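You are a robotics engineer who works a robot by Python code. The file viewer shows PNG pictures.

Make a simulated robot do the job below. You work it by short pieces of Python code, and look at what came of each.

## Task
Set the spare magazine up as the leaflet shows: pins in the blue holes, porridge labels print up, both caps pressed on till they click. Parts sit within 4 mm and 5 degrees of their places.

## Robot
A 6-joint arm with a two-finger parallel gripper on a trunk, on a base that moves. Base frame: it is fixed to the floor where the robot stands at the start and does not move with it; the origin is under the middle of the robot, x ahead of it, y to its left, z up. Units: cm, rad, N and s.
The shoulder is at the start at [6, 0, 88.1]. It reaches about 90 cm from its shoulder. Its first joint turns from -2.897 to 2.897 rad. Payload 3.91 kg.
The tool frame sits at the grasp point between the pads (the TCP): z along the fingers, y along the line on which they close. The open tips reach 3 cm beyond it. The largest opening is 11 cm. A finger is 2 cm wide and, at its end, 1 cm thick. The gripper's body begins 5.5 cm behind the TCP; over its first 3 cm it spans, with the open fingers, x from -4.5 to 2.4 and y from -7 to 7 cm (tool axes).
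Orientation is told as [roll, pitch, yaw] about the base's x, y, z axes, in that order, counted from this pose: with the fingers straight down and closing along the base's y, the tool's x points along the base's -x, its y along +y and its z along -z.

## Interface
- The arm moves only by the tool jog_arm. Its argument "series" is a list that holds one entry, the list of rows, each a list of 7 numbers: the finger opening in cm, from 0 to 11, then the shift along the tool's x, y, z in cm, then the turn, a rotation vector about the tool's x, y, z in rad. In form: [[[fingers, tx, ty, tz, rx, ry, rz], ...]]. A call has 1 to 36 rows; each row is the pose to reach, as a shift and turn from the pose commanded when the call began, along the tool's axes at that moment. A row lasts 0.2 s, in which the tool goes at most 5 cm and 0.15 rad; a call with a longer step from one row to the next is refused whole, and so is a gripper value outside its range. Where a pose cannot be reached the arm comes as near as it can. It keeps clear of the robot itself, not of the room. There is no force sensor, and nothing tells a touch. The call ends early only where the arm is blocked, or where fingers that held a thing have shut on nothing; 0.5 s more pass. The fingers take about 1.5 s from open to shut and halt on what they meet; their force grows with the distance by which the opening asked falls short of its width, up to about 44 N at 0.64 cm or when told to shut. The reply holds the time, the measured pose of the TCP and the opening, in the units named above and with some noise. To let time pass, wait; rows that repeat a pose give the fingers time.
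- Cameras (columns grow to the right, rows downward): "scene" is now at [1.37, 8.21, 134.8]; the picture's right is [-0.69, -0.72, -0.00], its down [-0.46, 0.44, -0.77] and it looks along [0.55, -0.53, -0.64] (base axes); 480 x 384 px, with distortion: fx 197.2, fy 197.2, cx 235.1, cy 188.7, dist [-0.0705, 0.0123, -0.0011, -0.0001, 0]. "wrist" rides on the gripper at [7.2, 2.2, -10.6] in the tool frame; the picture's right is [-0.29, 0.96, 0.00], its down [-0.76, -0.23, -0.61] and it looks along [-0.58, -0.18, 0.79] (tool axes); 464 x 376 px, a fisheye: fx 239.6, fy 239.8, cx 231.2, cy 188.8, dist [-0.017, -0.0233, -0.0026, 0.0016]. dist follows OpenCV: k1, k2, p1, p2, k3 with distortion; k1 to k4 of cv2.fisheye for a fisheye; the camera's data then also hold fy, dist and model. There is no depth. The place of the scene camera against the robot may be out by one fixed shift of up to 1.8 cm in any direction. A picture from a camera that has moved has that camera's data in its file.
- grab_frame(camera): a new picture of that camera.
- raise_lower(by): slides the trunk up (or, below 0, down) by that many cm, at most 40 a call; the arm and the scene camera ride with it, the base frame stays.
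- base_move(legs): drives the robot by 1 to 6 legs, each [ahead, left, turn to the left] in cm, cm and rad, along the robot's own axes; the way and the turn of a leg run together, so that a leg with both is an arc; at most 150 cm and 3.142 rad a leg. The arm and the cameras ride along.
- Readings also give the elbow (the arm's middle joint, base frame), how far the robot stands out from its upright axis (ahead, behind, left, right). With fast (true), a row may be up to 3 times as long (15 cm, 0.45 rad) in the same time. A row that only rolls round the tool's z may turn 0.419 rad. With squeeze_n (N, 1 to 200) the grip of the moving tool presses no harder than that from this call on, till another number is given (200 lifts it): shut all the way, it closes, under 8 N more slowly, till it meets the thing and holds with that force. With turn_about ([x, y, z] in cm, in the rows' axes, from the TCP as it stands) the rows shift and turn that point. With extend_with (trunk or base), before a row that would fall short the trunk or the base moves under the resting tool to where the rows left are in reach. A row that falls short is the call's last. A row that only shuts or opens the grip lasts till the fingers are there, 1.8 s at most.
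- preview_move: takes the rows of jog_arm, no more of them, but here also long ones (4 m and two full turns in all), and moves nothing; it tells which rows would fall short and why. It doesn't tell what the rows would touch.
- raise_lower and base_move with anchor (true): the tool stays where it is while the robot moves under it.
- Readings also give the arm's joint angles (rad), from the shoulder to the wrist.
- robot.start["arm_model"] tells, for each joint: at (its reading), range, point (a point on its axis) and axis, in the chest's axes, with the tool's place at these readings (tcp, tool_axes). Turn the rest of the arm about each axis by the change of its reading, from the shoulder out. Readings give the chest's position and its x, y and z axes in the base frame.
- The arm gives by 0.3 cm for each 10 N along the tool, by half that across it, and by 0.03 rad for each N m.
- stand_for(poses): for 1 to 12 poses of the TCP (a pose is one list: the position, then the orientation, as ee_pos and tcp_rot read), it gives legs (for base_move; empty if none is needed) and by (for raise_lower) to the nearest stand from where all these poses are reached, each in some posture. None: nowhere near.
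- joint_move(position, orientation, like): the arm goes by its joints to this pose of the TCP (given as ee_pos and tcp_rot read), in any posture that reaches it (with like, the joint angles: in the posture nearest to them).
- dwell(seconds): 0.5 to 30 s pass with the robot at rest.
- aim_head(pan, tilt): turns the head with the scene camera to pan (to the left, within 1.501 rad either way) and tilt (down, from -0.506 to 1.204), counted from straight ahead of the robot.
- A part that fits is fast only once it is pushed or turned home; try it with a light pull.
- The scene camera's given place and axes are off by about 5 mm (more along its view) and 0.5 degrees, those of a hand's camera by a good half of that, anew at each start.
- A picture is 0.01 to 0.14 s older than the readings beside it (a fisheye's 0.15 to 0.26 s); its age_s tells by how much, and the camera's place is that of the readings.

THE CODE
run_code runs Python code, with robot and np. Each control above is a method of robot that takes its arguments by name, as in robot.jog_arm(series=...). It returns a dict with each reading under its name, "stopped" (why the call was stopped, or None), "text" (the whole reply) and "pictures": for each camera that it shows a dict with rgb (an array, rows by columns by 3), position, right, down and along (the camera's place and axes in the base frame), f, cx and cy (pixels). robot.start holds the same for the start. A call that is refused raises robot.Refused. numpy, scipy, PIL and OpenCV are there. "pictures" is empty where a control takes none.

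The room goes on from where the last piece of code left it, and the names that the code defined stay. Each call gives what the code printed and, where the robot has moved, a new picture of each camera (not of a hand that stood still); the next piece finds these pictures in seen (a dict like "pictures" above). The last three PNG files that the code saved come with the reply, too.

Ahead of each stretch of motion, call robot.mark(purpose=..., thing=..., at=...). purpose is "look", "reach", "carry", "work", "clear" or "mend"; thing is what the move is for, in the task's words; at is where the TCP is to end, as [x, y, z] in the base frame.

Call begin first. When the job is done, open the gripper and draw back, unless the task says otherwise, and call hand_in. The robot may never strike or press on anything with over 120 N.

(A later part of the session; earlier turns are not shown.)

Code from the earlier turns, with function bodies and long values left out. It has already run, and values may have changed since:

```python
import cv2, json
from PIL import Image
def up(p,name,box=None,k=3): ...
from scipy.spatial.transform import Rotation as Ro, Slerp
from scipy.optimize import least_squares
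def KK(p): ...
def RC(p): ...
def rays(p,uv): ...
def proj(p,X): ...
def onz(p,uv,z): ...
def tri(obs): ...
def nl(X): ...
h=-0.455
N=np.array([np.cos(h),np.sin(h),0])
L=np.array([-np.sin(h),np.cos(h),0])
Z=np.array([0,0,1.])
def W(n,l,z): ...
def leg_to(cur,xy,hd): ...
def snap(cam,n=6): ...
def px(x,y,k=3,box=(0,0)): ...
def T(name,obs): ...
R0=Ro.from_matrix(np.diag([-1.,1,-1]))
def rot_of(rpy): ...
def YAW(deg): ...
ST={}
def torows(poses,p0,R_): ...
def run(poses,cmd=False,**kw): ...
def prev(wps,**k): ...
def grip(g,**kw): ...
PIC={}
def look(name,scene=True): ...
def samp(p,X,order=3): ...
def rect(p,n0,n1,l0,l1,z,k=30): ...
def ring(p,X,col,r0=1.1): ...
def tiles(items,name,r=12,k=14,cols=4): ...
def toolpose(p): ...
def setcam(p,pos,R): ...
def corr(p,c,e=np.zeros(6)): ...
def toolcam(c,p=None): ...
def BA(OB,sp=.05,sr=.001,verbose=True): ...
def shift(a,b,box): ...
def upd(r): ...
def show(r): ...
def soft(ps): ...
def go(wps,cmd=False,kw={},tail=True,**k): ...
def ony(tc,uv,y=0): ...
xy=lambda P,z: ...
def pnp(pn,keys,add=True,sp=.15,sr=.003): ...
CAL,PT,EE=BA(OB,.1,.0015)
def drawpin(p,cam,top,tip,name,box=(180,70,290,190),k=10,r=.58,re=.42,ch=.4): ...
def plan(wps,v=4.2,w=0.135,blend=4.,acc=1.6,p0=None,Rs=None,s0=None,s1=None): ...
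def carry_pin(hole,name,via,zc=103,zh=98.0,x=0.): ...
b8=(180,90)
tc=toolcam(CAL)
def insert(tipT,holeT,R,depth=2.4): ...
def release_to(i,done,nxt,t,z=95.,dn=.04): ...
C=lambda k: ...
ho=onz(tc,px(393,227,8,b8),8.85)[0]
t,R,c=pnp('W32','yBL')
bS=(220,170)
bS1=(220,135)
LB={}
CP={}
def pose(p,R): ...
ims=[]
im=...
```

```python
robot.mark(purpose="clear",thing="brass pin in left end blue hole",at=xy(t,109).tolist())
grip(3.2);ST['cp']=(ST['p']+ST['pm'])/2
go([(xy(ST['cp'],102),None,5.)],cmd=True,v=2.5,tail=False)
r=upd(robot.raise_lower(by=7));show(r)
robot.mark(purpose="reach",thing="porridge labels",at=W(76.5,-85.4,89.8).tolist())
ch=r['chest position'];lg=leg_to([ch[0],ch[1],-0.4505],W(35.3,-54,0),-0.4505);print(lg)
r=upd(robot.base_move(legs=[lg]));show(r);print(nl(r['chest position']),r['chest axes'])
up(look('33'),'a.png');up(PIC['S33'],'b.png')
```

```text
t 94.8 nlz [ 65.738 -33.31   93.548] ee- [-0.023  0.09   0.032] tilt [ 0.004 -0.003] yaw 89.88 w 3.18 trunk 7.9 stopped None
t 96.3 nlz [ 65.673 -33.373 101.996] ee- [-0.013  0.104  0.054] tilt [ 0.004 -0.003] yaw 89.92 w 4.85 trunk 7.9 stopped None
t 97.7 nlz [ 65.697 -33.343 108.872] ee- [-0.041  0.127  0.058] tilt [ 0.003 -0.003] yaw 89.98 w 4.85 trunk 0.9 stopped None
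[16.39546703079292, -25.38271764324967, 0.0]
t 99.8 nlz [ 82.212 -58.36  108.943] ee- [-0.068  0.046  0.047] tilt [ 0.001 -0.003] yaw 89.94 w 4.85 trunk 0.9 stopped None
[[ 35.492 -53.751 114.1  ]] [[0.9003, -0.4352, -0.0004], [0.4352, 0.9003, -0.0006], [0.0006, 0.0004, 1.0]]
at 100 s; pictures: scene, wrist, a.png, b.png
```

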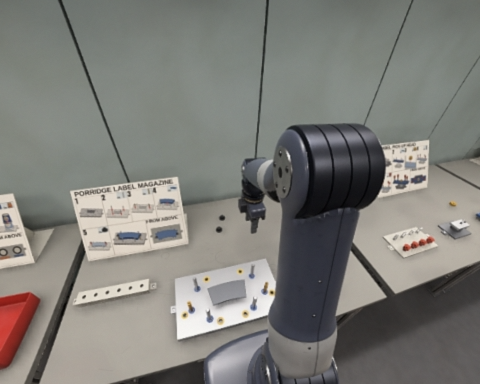

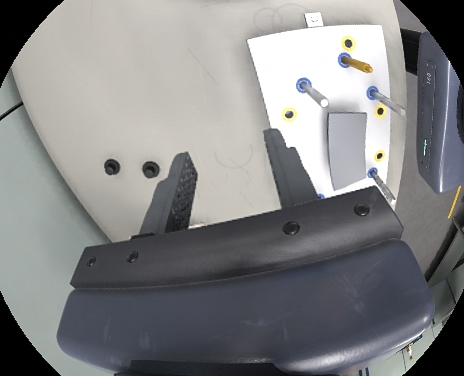

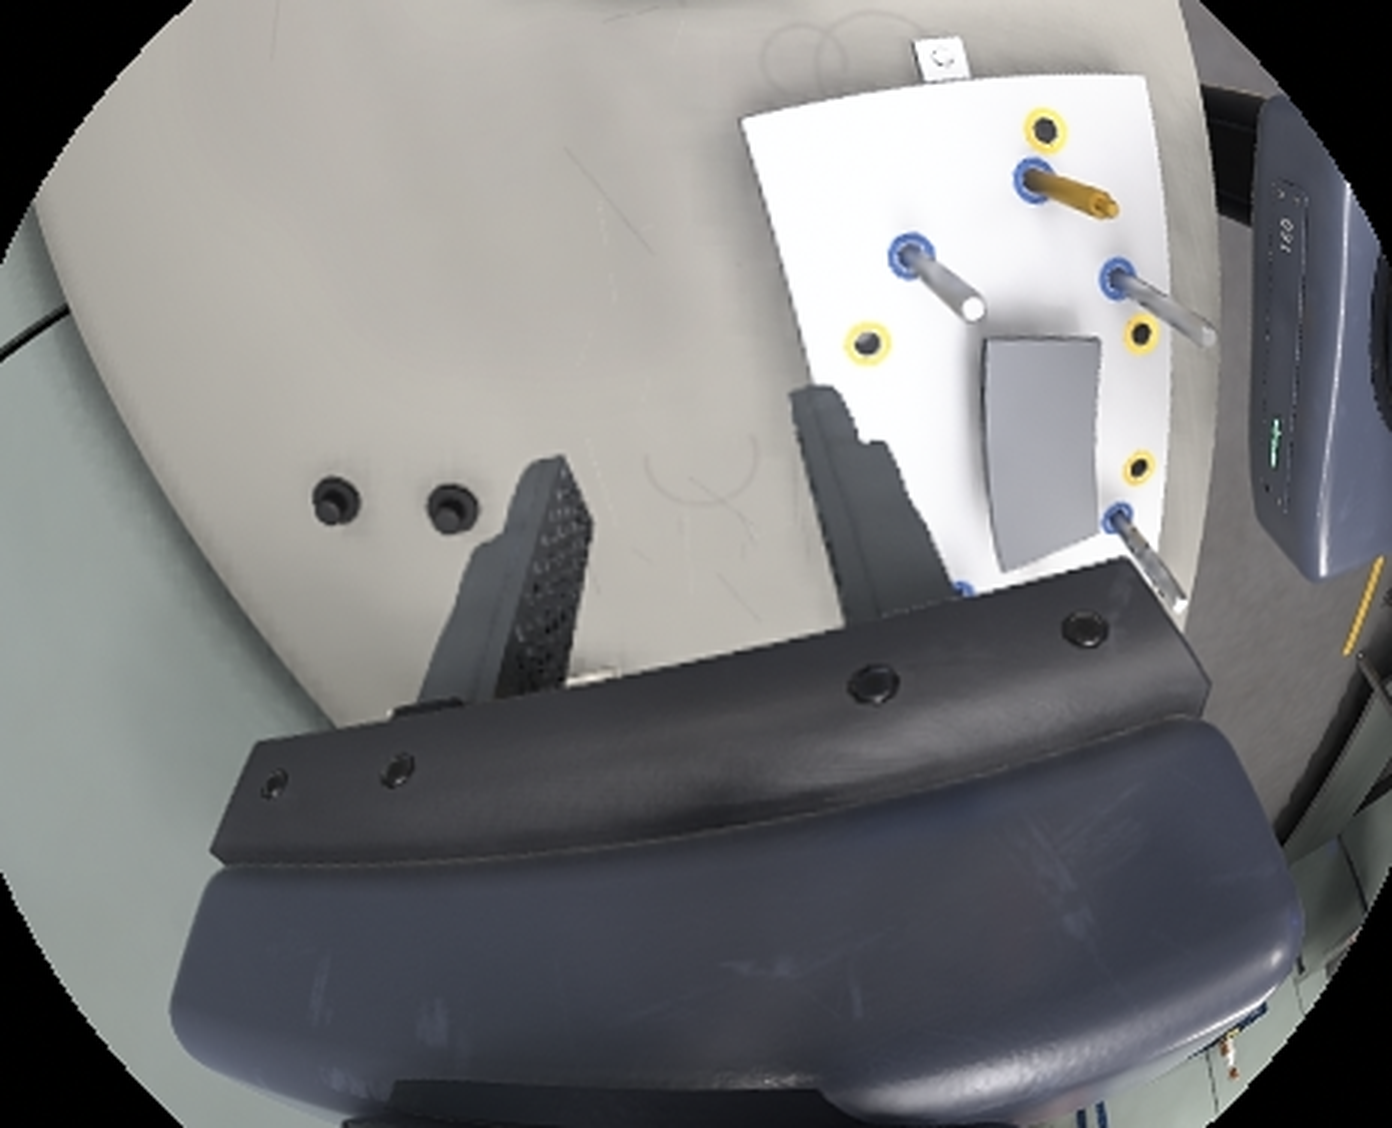

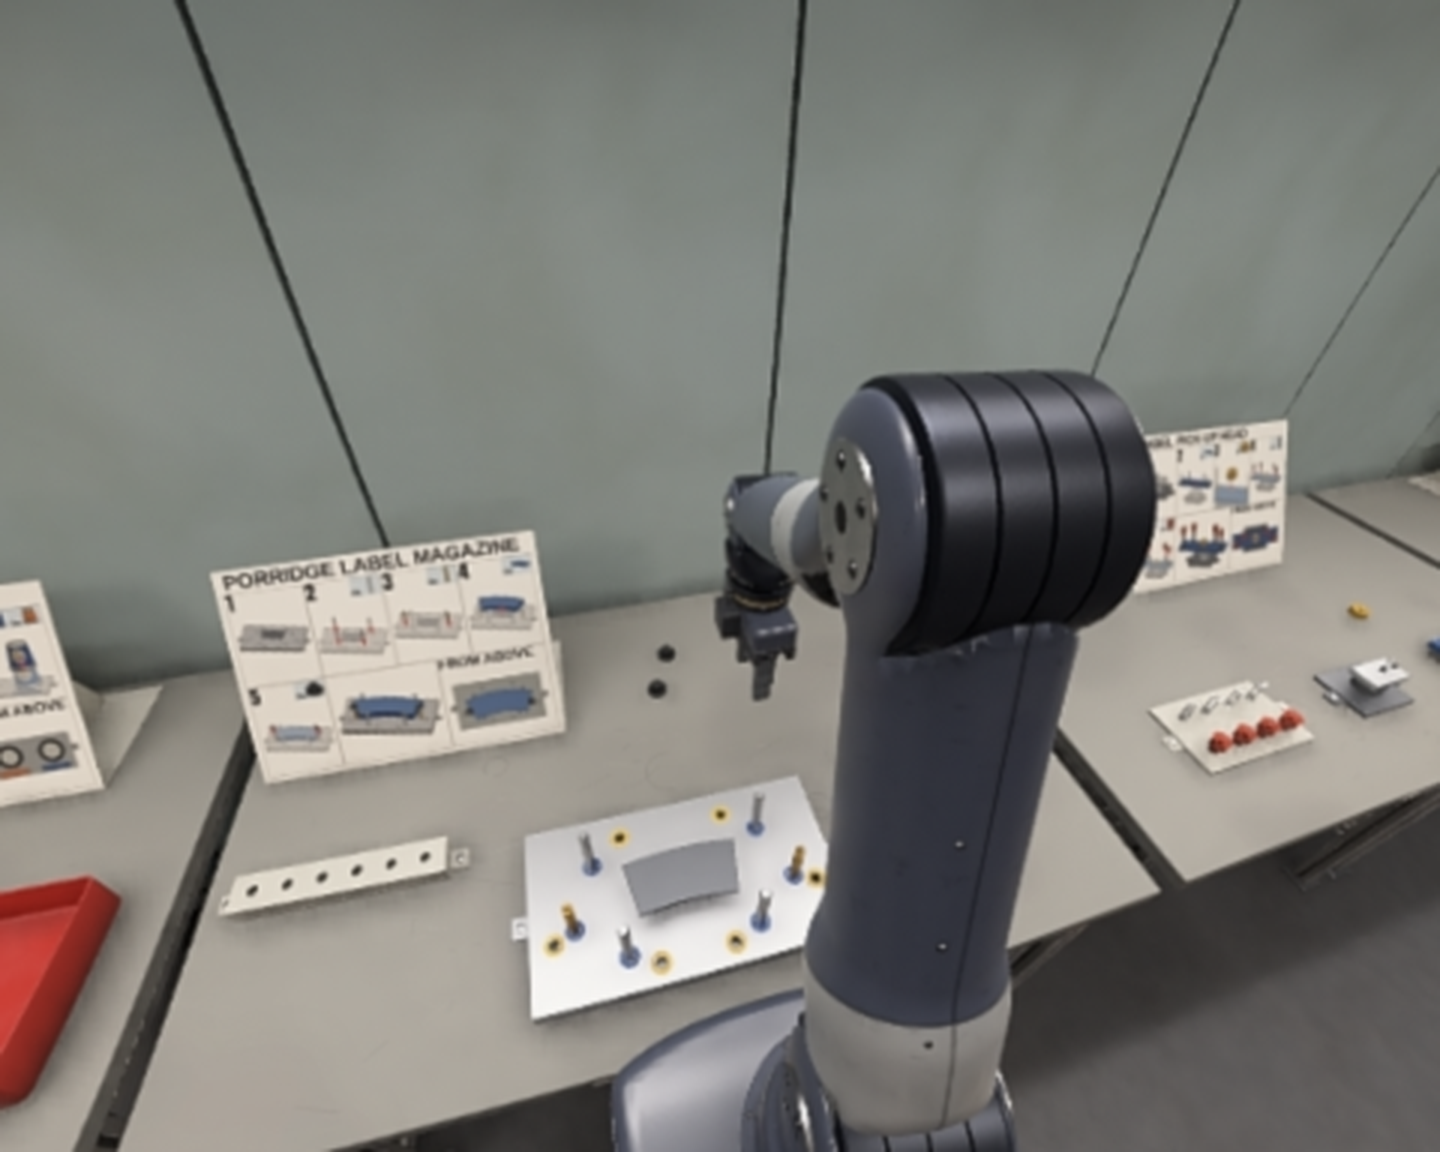

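```python
t,R,c33=pnp('W33','yR yBR yFR yFL')
ST['cp']=(ST['p']+ST['pm'])/2
go([(W(76.5,-86,108.5),YAW(90),11.)],cmd=True,s1=(.3,.6))
up(look('34'),'a.png')
Image.fromarray(rect(C('W34'),66,88,-103,-68,90.3,36)).save('b.png')
up(PIC['S34'],'c.png',(160,200,340,345),7)
```

```text
W33 pnp E [ 0.214 -0.068  0.033] [-0.11  -1.561  0.828] rms px 0.054637021380673695
t 103.1 nlz [ 76.634 -86.038 108.527] ee- [-0.181  0.014 -0.117] tilt [-0.003 -0.002] yaw 90.12 w 10.87 trunk 0.9 stopped None
at 103 s; pictures: scene, wrist, a.png, b.png, c.png
```

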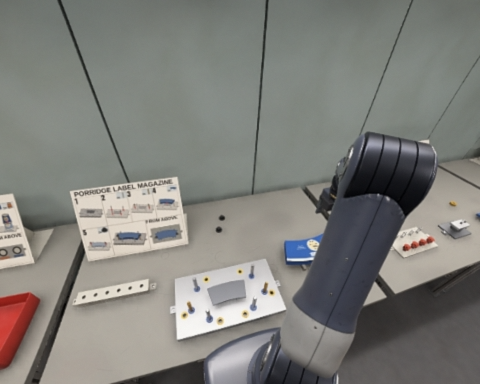

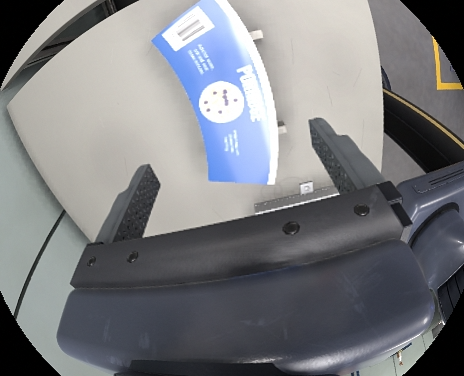

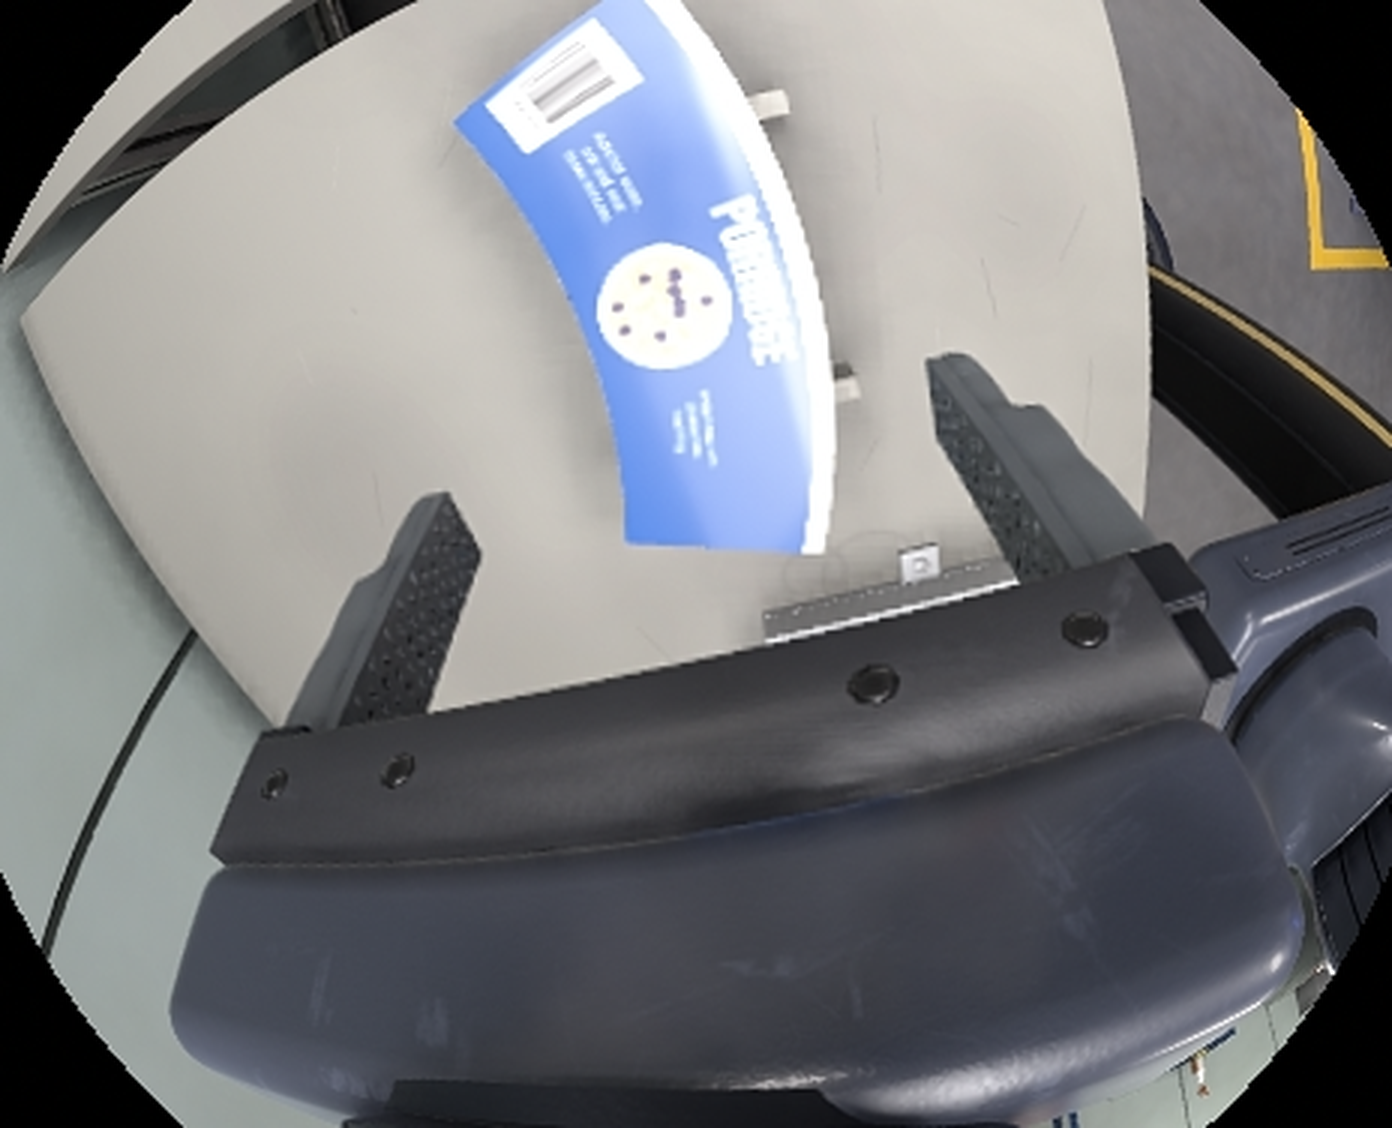

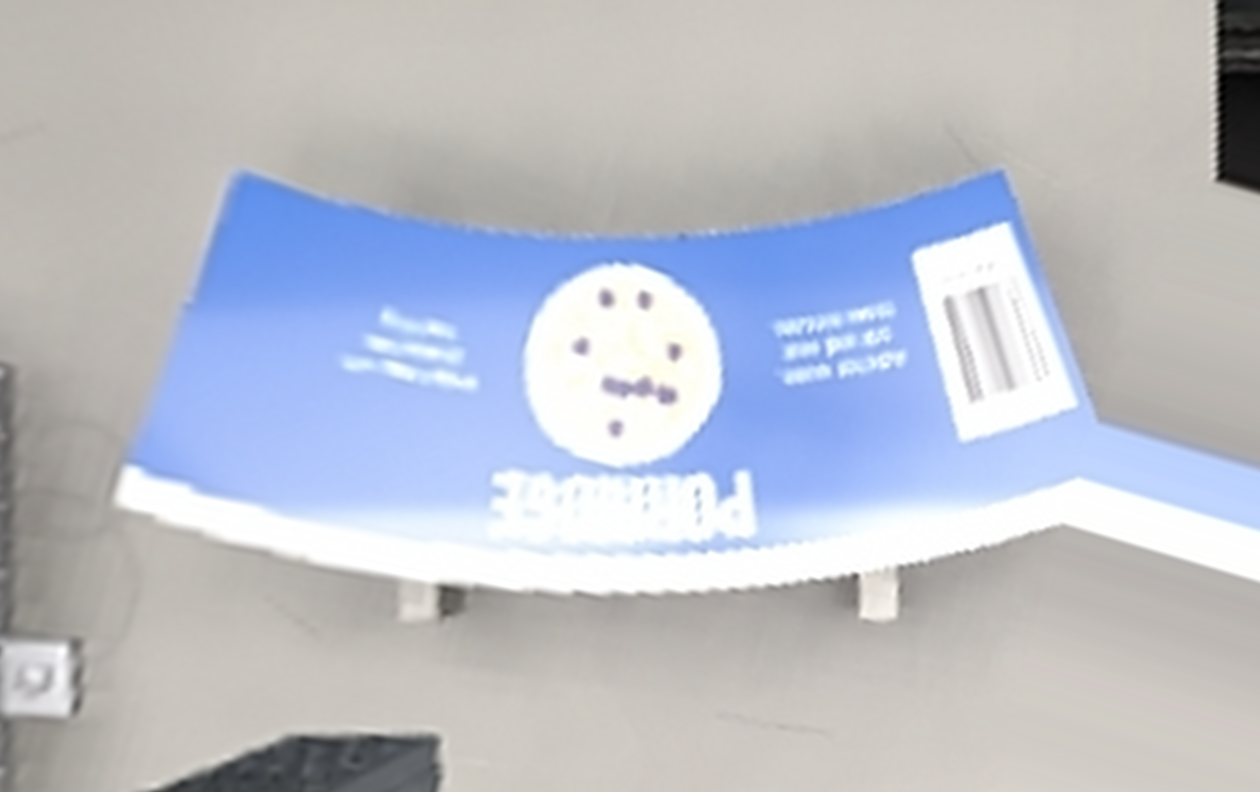

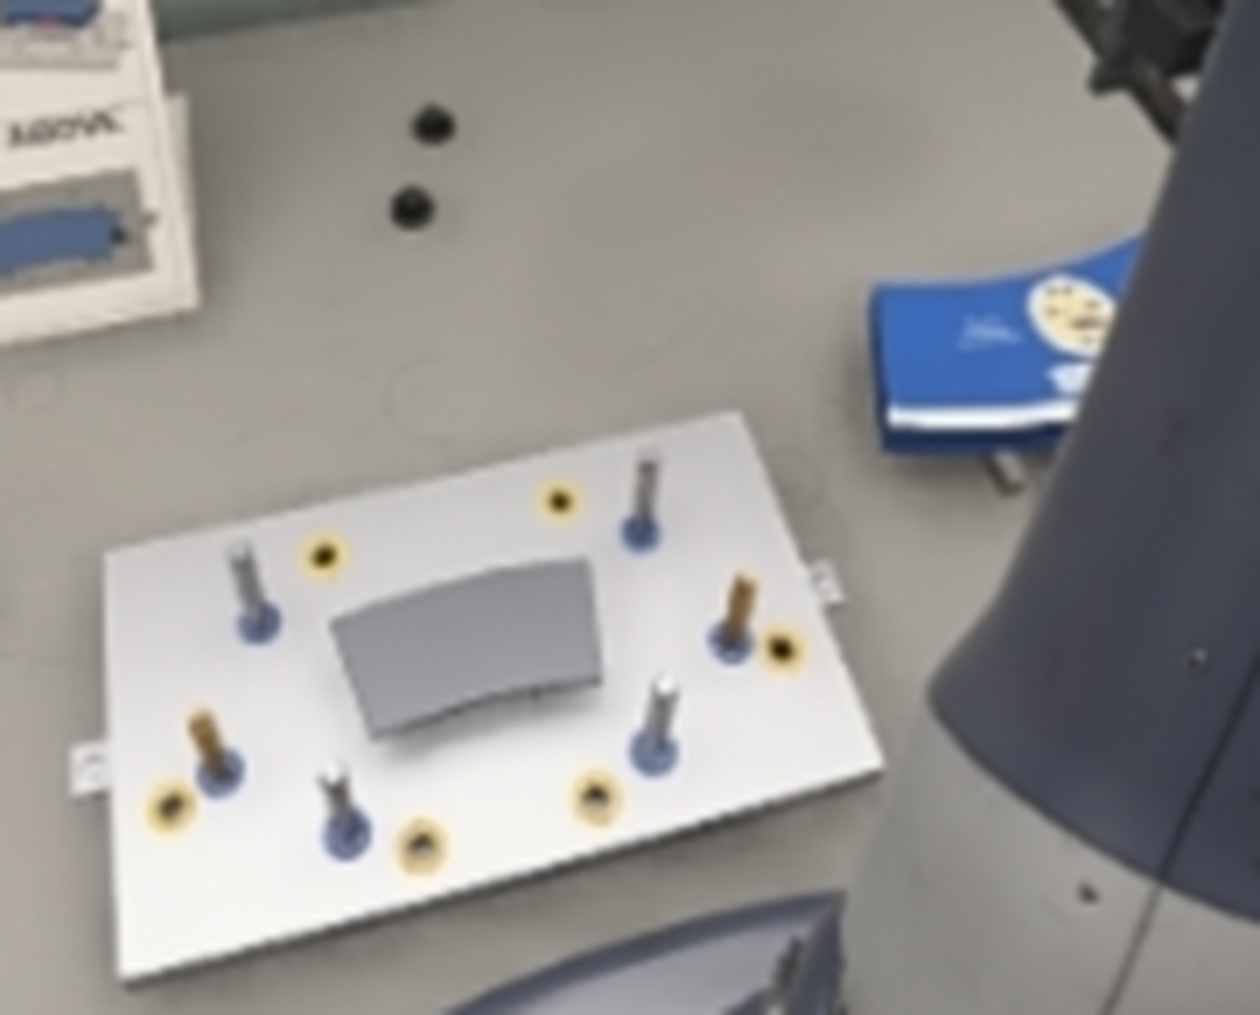

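```python
c34=C('W34')
def r2p(x,y): return proj(c34,W(88-y/36,-68-x/36,90.3))[0]
t,R,c27=pnp('W27','yR')
T('inL',[(c34,r2p(239,170)),(C('W3'),px(172,104)),(C('W0'),px(124,708))])
T('outL',[(c34,r2p(112,503)),(c27,px(742,322,9)),(C('W3'),px(335,57))])
T('stripeL',[(c34,r2p(127,464)),(c27,px(651,344,9)),(C('W3'),px(312,62))])
X=T('outL',[(c34,r2p(112,503)),(c27,px(742,322,9))])
d=rays(c27,px(900,293,9))[0];tt=((X-c27['position'])[:2]@d[:2])/(d[:2]@d[:2]);print('bottom',nl(c27['position']+d*tt))
def sector_pts(x,z,nper=40):
    # x: mid n, mid l, turn, mid radius, width, half angle ; returns outline points and outward normals
    ax=np.cos(x[2])*N+np.sin(x[2])*L;ay=np.cross(Z,ax);c=W(x[0],x[1],z)-ax*x[3]
    e=lambda a:np.cos(a)[:,None]*ax+np.sin(a)[:,None]*ay
    a=np.linspace(-x[5],x[5],nper)*.95;rr=(x[3]+np.linspace(-.42,.35,12)*x[4])[:,None];o=np.ones(12)
    P=np.r_[c+e(a)*(x[3]-x[4]/2),c+e(a)*(x[3]+x[4]/2),c+e(o*x[5])*rr,c+e(-o*x[5])*rr]
    Nn=np.r_[-e(a),e(a),e(o*(x[5]+np.pi/2)),e(-o*(x[5]+np.pi/2))]
    return P,Nn,np.r_[np.zeros(nper),np.ones(nper),o*2,o*3]
def fit_sector(c,x,z):
    x=np.array(x,float)
    for it in range(4):
        P,Nn,kind=sector_pts(x,z);s_=np.arange(-.5,.5,.01)*(1 if it<2 else .5)
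        uv=proj(c,P);ok=uv[:,1]>5
        col=samp(c,(P[:,None]+Nn[:,None]*s_[None,:,None]).reshape(-1,3)).reshape(len(P),-1,3)
        f=np.where((kind==1)[:,None],col.mean(-1),col[...,2]-col[...,0]);d=np.clip(-np.gradient(f,axis=1),0,None)**3
        E_=P+Nn*((d*s_).sum(1)/(d.sum(1)+1e-9))[:,None]
        def res(y):
            P,Nn,_=sector_pts(y,z);return ((E_-P)*Nn).sum(1)[ok]
        o=least_squares(res,x,loss='soft_l1',f_scale=.03);x=o.x
    return x,o.fun.std()
for z in(90.3,90.7,91):
    x,e=fit_sector(c34,[76.5,-85.35,np.pi,35,9.8,.345],z);print(z,x,np.degrees(x[2]),e)
```

```text
W27 pnp E [-0.033 -0.068 -0.018] [-0.149  0.188 -0.001] rms px 0.008048409774115087
inL [ 83.116 -74.913  90.515] [[0.3, -0.9], [0.6, -0.0], [0.0, 0.7]]
outL [ 74.006 -71.346  90.584] [[0.1, -0.1], [-0.3, -0.5], [-0.0, 0.4]]
stripeL [ 75.071 -71.771  90.572] [[0.2, -0.3], [-0.9, 0.0], [0.3, 0.3]]
outL [ 74.026 -71.302  90.545] [[0.0, -0.0], [-0.0, 0.1]]
bottom [[ 73.997 -71.362  87.605]]
90.3 [ 76.469 -85.239   3.145  35.178   9.881   0.359] 180.20582816067252 0.0195006699041368
90.7 [ 76.441 -85.347   3.145  34.689   9.743   0.359] 180.20561292750952 0.019297465291965674
91 [ 76.42  -85.429   3.145  34.322   9.64    0.359] 180.2056676162132 0.019149003319745336
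at 103 s; pictures: none, as the robot has not moved
```

```python
ZL=90.58
XS,e=fit_sector(c34,[76.5,-85.35,np.pi,35,9.8,.345],ZL);print(XS)
ST['cp']=ST['p'].copy()
go([(W(XS[0]-.03,XS[1],94.8),YAW(90.15),11.)],cmd=True,v=3.5,s1=(.3,.6))
up(look('35',False),'a.png')
Image.fromarray(np.vstack([rect(C('W35'),69,85,-98,-76,ZL,40),rect(c34,69,85,-98,-76,ZL,40)])).save('b.png')
```

```text
[ 76.45  -85.314   3.145  34.836   9.785   0.359]
t 104.8 nlz [ 76.352 -85.32   94.716] ee- [-0.077  0.045 -0.056] tilt [ 0.004 -0.002] yaw 90.14 w 10.87 trunk 0.9 stopped None
at 105 s; pictures: scene, wrist, a.png, b.png
```

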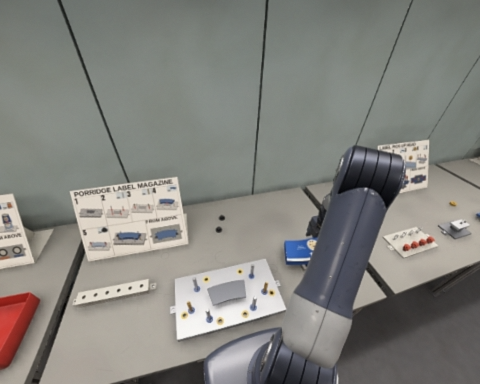

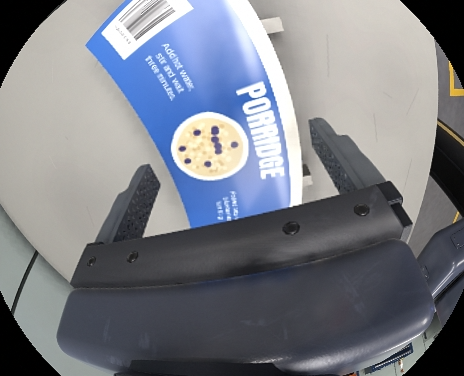

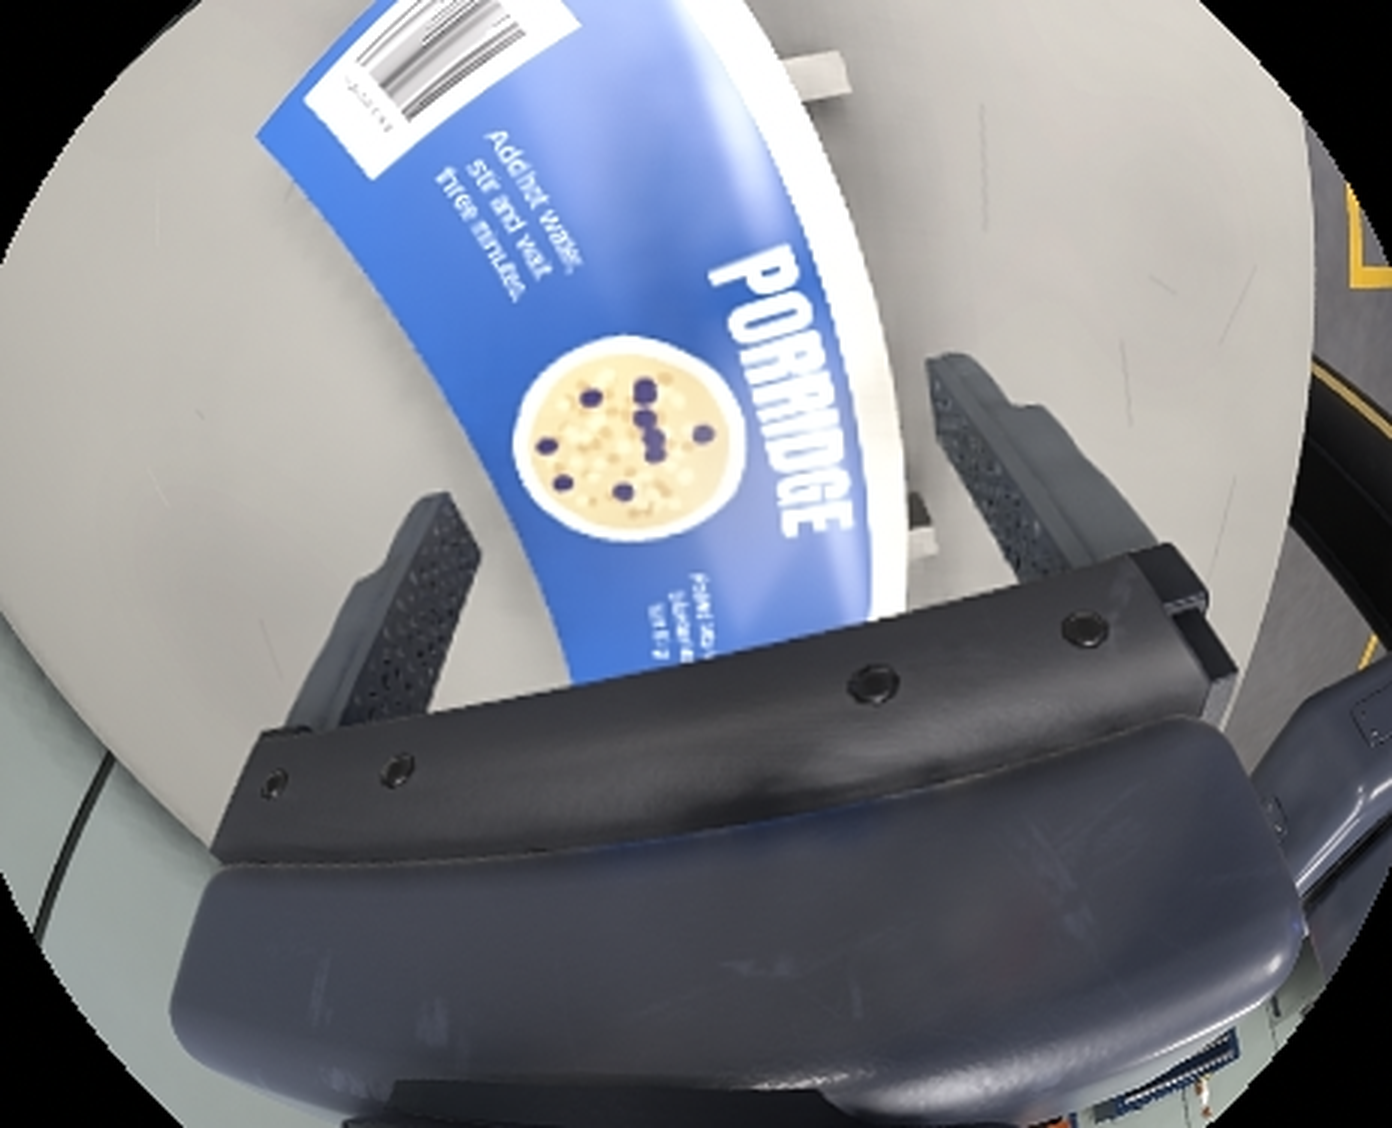

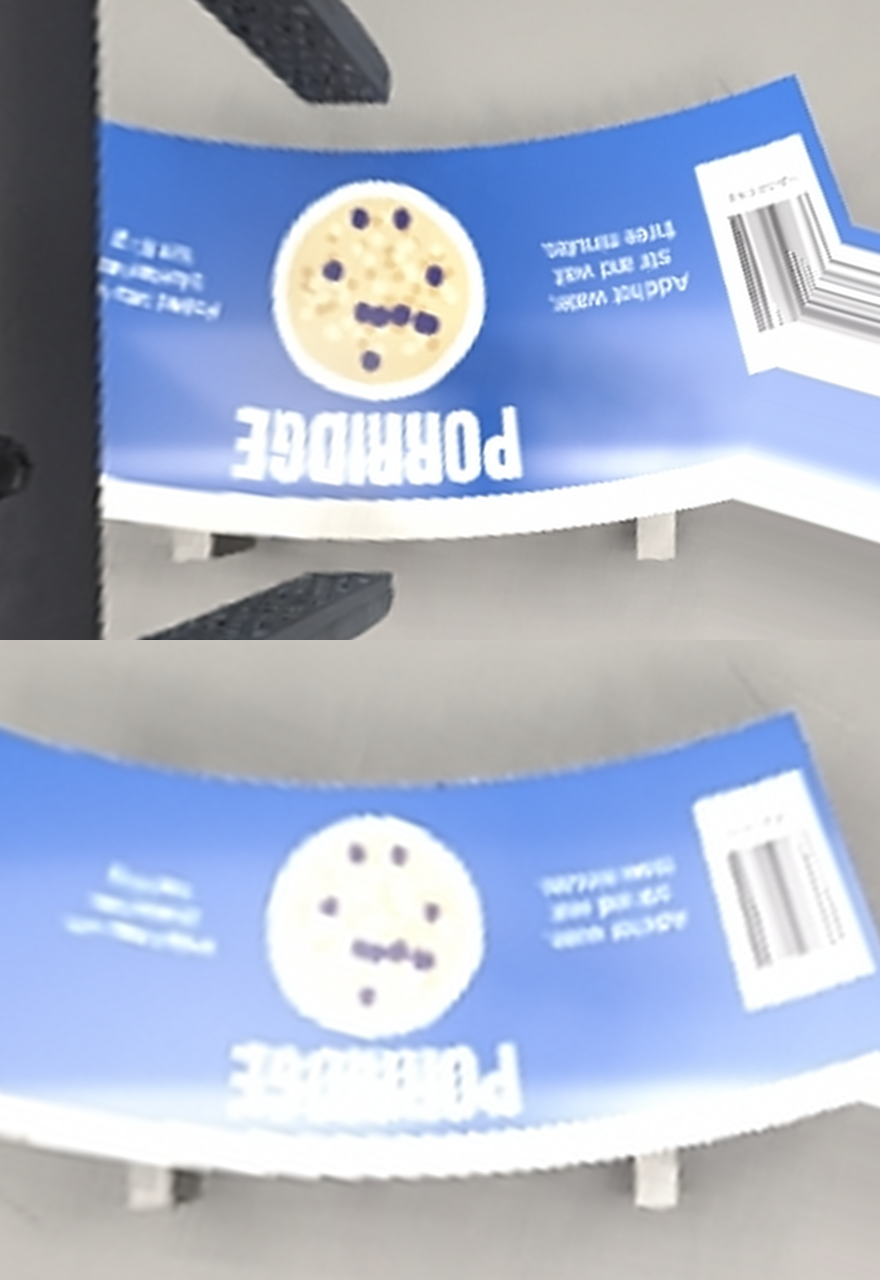

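```python
go([(ST['cp']+W(0,-.05,-4.45),None,11.)],cmd=True,v=1.5,tail=False)
grip(0)
up(look('36',False),'a.png')
Image.fromarray(rect(C('W36'),69,85,-98,-76,ZL,40)).save('b.png')
```

```text
t 106.1 nlz [ 76.437 -85.424  90.291] ee- [-0.032  0.111 -0.131] tilt [0.003 0.001] yaw 90.09 w 10.87 trunk 0.9 stopped None
t 107.2 nlz [ 76.449 -85.418  90.253] ee- [-0.04   0.119 -0.133] tilt [0.003 0.001] yaw 90.05 w 9.66 trunk 0.9 stopped None
at 107 s; pictures: scene, wrist, a.png, b.png
```

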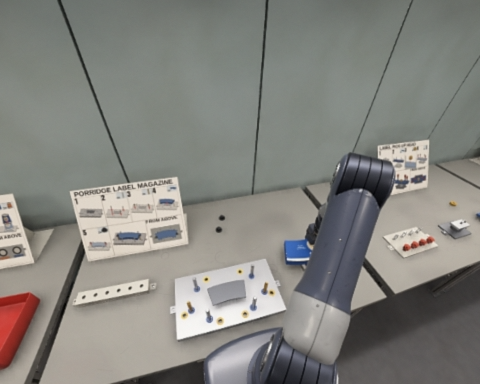

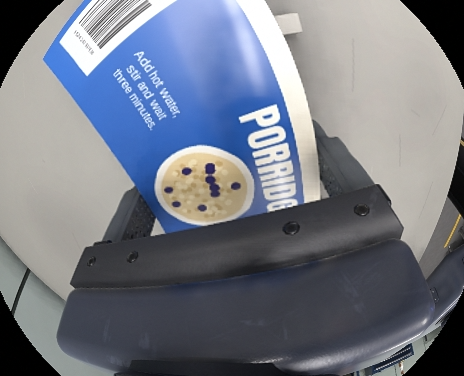

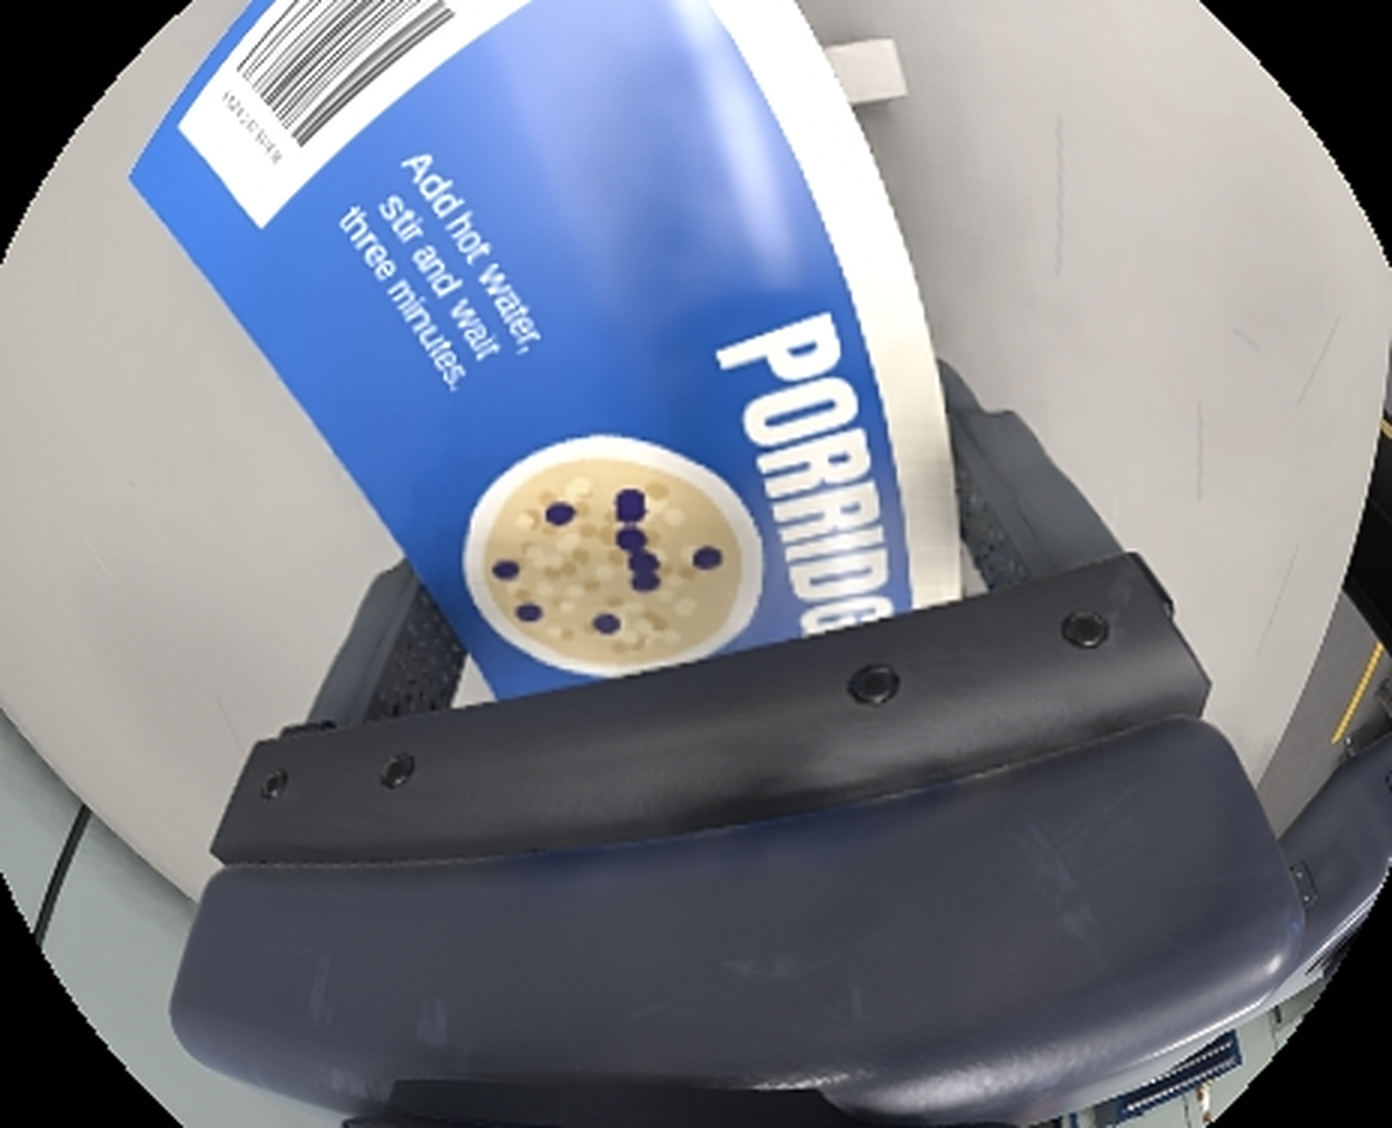

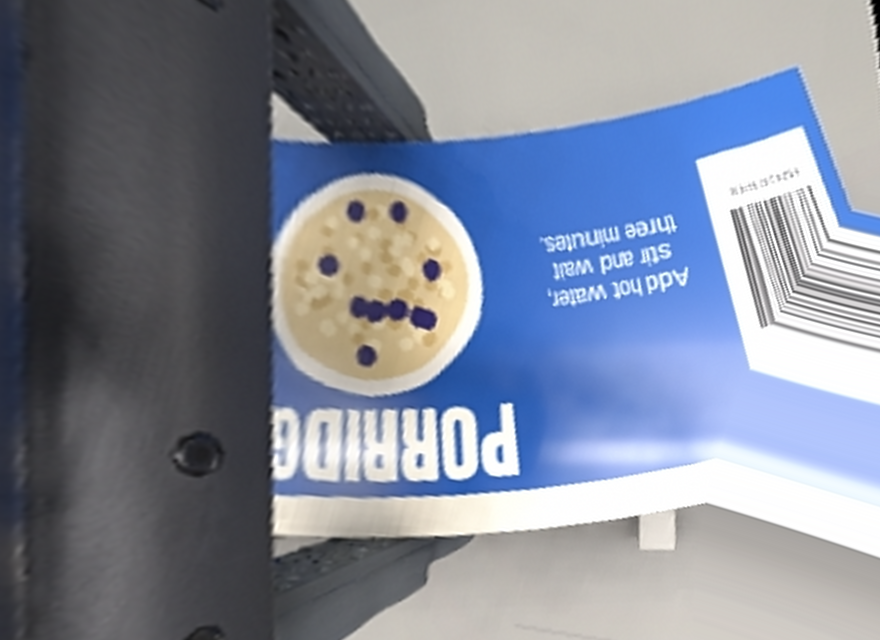

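```python
def rp(pts): return np.array([W(85-y/40,-76-x/40,ZL) for x,y in pts])
F34=rp([(x,y-640) for x,y in[(357,853),(399,854),(329,906),(431,911),(367,996),(796,711),(693,801),(801,768)]])
F35=rp([(359,218),(402,218),(333,270),(434,275),(371,360),(796,73),(694,166),(800,133),(522,476)])
F36=rp([(356,211),(399,212),(328,265),(431,270),(366,355),(800,67),(696,159),(803,126),(519,473)])
F=F35+(F34-F35[:8]).mean(0);F[:8]=(F[:8]+F34)/2
Rs0=Ro.from_euler('z',h+XS[2]);FM=Rs0.inv().apply(F-W(XS[0],XS[1],ZL));print(FM)
UV36=proj(C('W36'),F36)
Rst0=YAW(90).inv()*Ro.from_euler('z',h+np.pi)
def stack_in_tool(uv,st=.004):
    o=least_squares(lambda x:np.r_[((proj(tc,x[:3]+(Ro.from_rotvec(x[3:])*Rst0).apply(FM))-uv)/.6).ravel(),x[3:5]/st,(x[2]+.35)/.1],np.zeros(6),x_scale='jac')
    print('stack in tool',o.x[:3],np.degrees(o.x[3:]),'rms',o.fun[:-3].std()*.6);return o.x[:3],Ro.from_rotvec(o.x[3:])*Rst0
sp_,sR=stack_in_tool(UV36)
def clear_(x,pins):
    ax=np.cos(x[2])*N+np.sin(x[2])*L;ay=np.cross(Z,ax);c=W(x[0],x[1],0)-ax*XS[3];out=[]
    for k in('bFL','bFR','bBL','bBR','bL','bR'):
        d=xy(pins[k],0)-c;r_=np.linalg.norm(d);a=abs(np.arctan2(d@ay,d@ax))
        out.append({'F':XS[3]-XS[4]/2-r_,'B':r_-XS[3]-XS[4]/2}.get(k[1],r_*np.sin(a-XS[5]))-.58)
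    return np.array(out)
o=least_squares(lambda x:clear_(x,PT)-.1,[68,-46.3,0]);XM=o.x;print('target',XM,clear_(XM,PT))
def tool_for(sp_,sR,z):
    Rt=Ro.from_euler('z',h+XM[2])*sR.inv();p=W(XM[0],XM[1],0)-Rt.apply(sp_);return xy(p,z),Rt
pt_,Rt=tool_for(sp_,sR,99.9);print(nl(pt_),(Rt*YAW(-90).inv()).as_rotvec())
p=(ST['p']+ST['pm'])/2
WPS=[(xy(p,93.5),None,None),(W(75.5,-80.5,101.8),YAW(48),None),(W(72,-63,101.8),YAW(-22),None),(xy(pt_,101.8),Rt,None),(pt_,None,None)]
prev(WPS,blend=[1.5,5,5,1],w=.135,acc=2,s0=(1,1),s1=(.3,.5))
```

```text
[[-3.216 -0.378  0.   ]
 [-3.2    0.685  0.   ]
 [-1.906 -1.058  0.   ]
 [-1.772  1.479  0.   ]
 [ 0.348 -0.116  0.   ]
 [-6.764 10.585  0.   ]
 [-4.486  8.014  0.   ]
 [-5.301 10.692  0.   ]
 [ 3.26   3.674  0.   ]]
stack in tool [-0.068  0.003 -0.431] [-0.005  0.11   0.077] rms 0.20424959419448382
target [ 68.394 -46.348   0.001] [0.128 0.126 0.135 0.133 0.119 0.119]
[[ 68.391 -46.281  99.9  ]] [-0.002  0.001  0.002]
30 every row is in reach
at 107 s; pictures: scene, wrist
```

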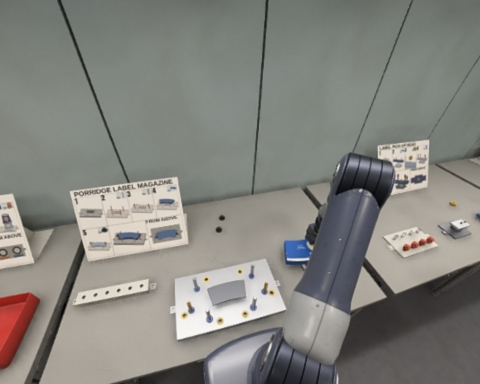

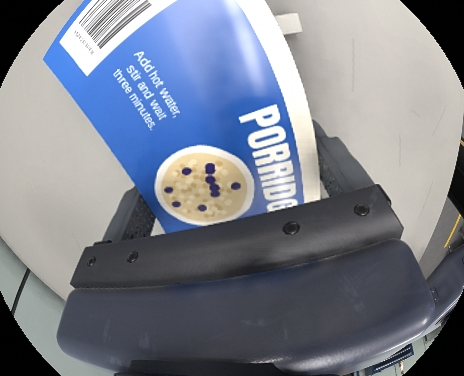

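```python
robot.mark(purpose="carry",thing="porridge labels into the magazine",at=xy(pt_,93.6).tolist())
ST['cp']=p
WPS[-1]=(xy(pt_,100.6),None,None)
go(WPS,cmd=True,blend=[1.5,5,5,.6],w=.135,acc=2,s0=(1,1),s1=(.3,.5))
up(look('37'),'a.png');up(PIC['S37'],'b.png',(140,200,340,360),6)
print(shift(PIC['W36'],PIC['W37'],(150,140,260,215)),shift(PIC['W36'],PIC['W37'],(62,10,140,80)))
```

```text
t 114.2 nlz [ 68.337 -46.196 100.663] ee- [-0.034 -0.052  0.107] tilt [0.007 0.002] yaw -89.85 w 9.66 trunk 0.9 stopped None
[0.104 0.175] [0.057 0.172]
at 114 s; pictures: scene, wrist, a.png, b.png
```

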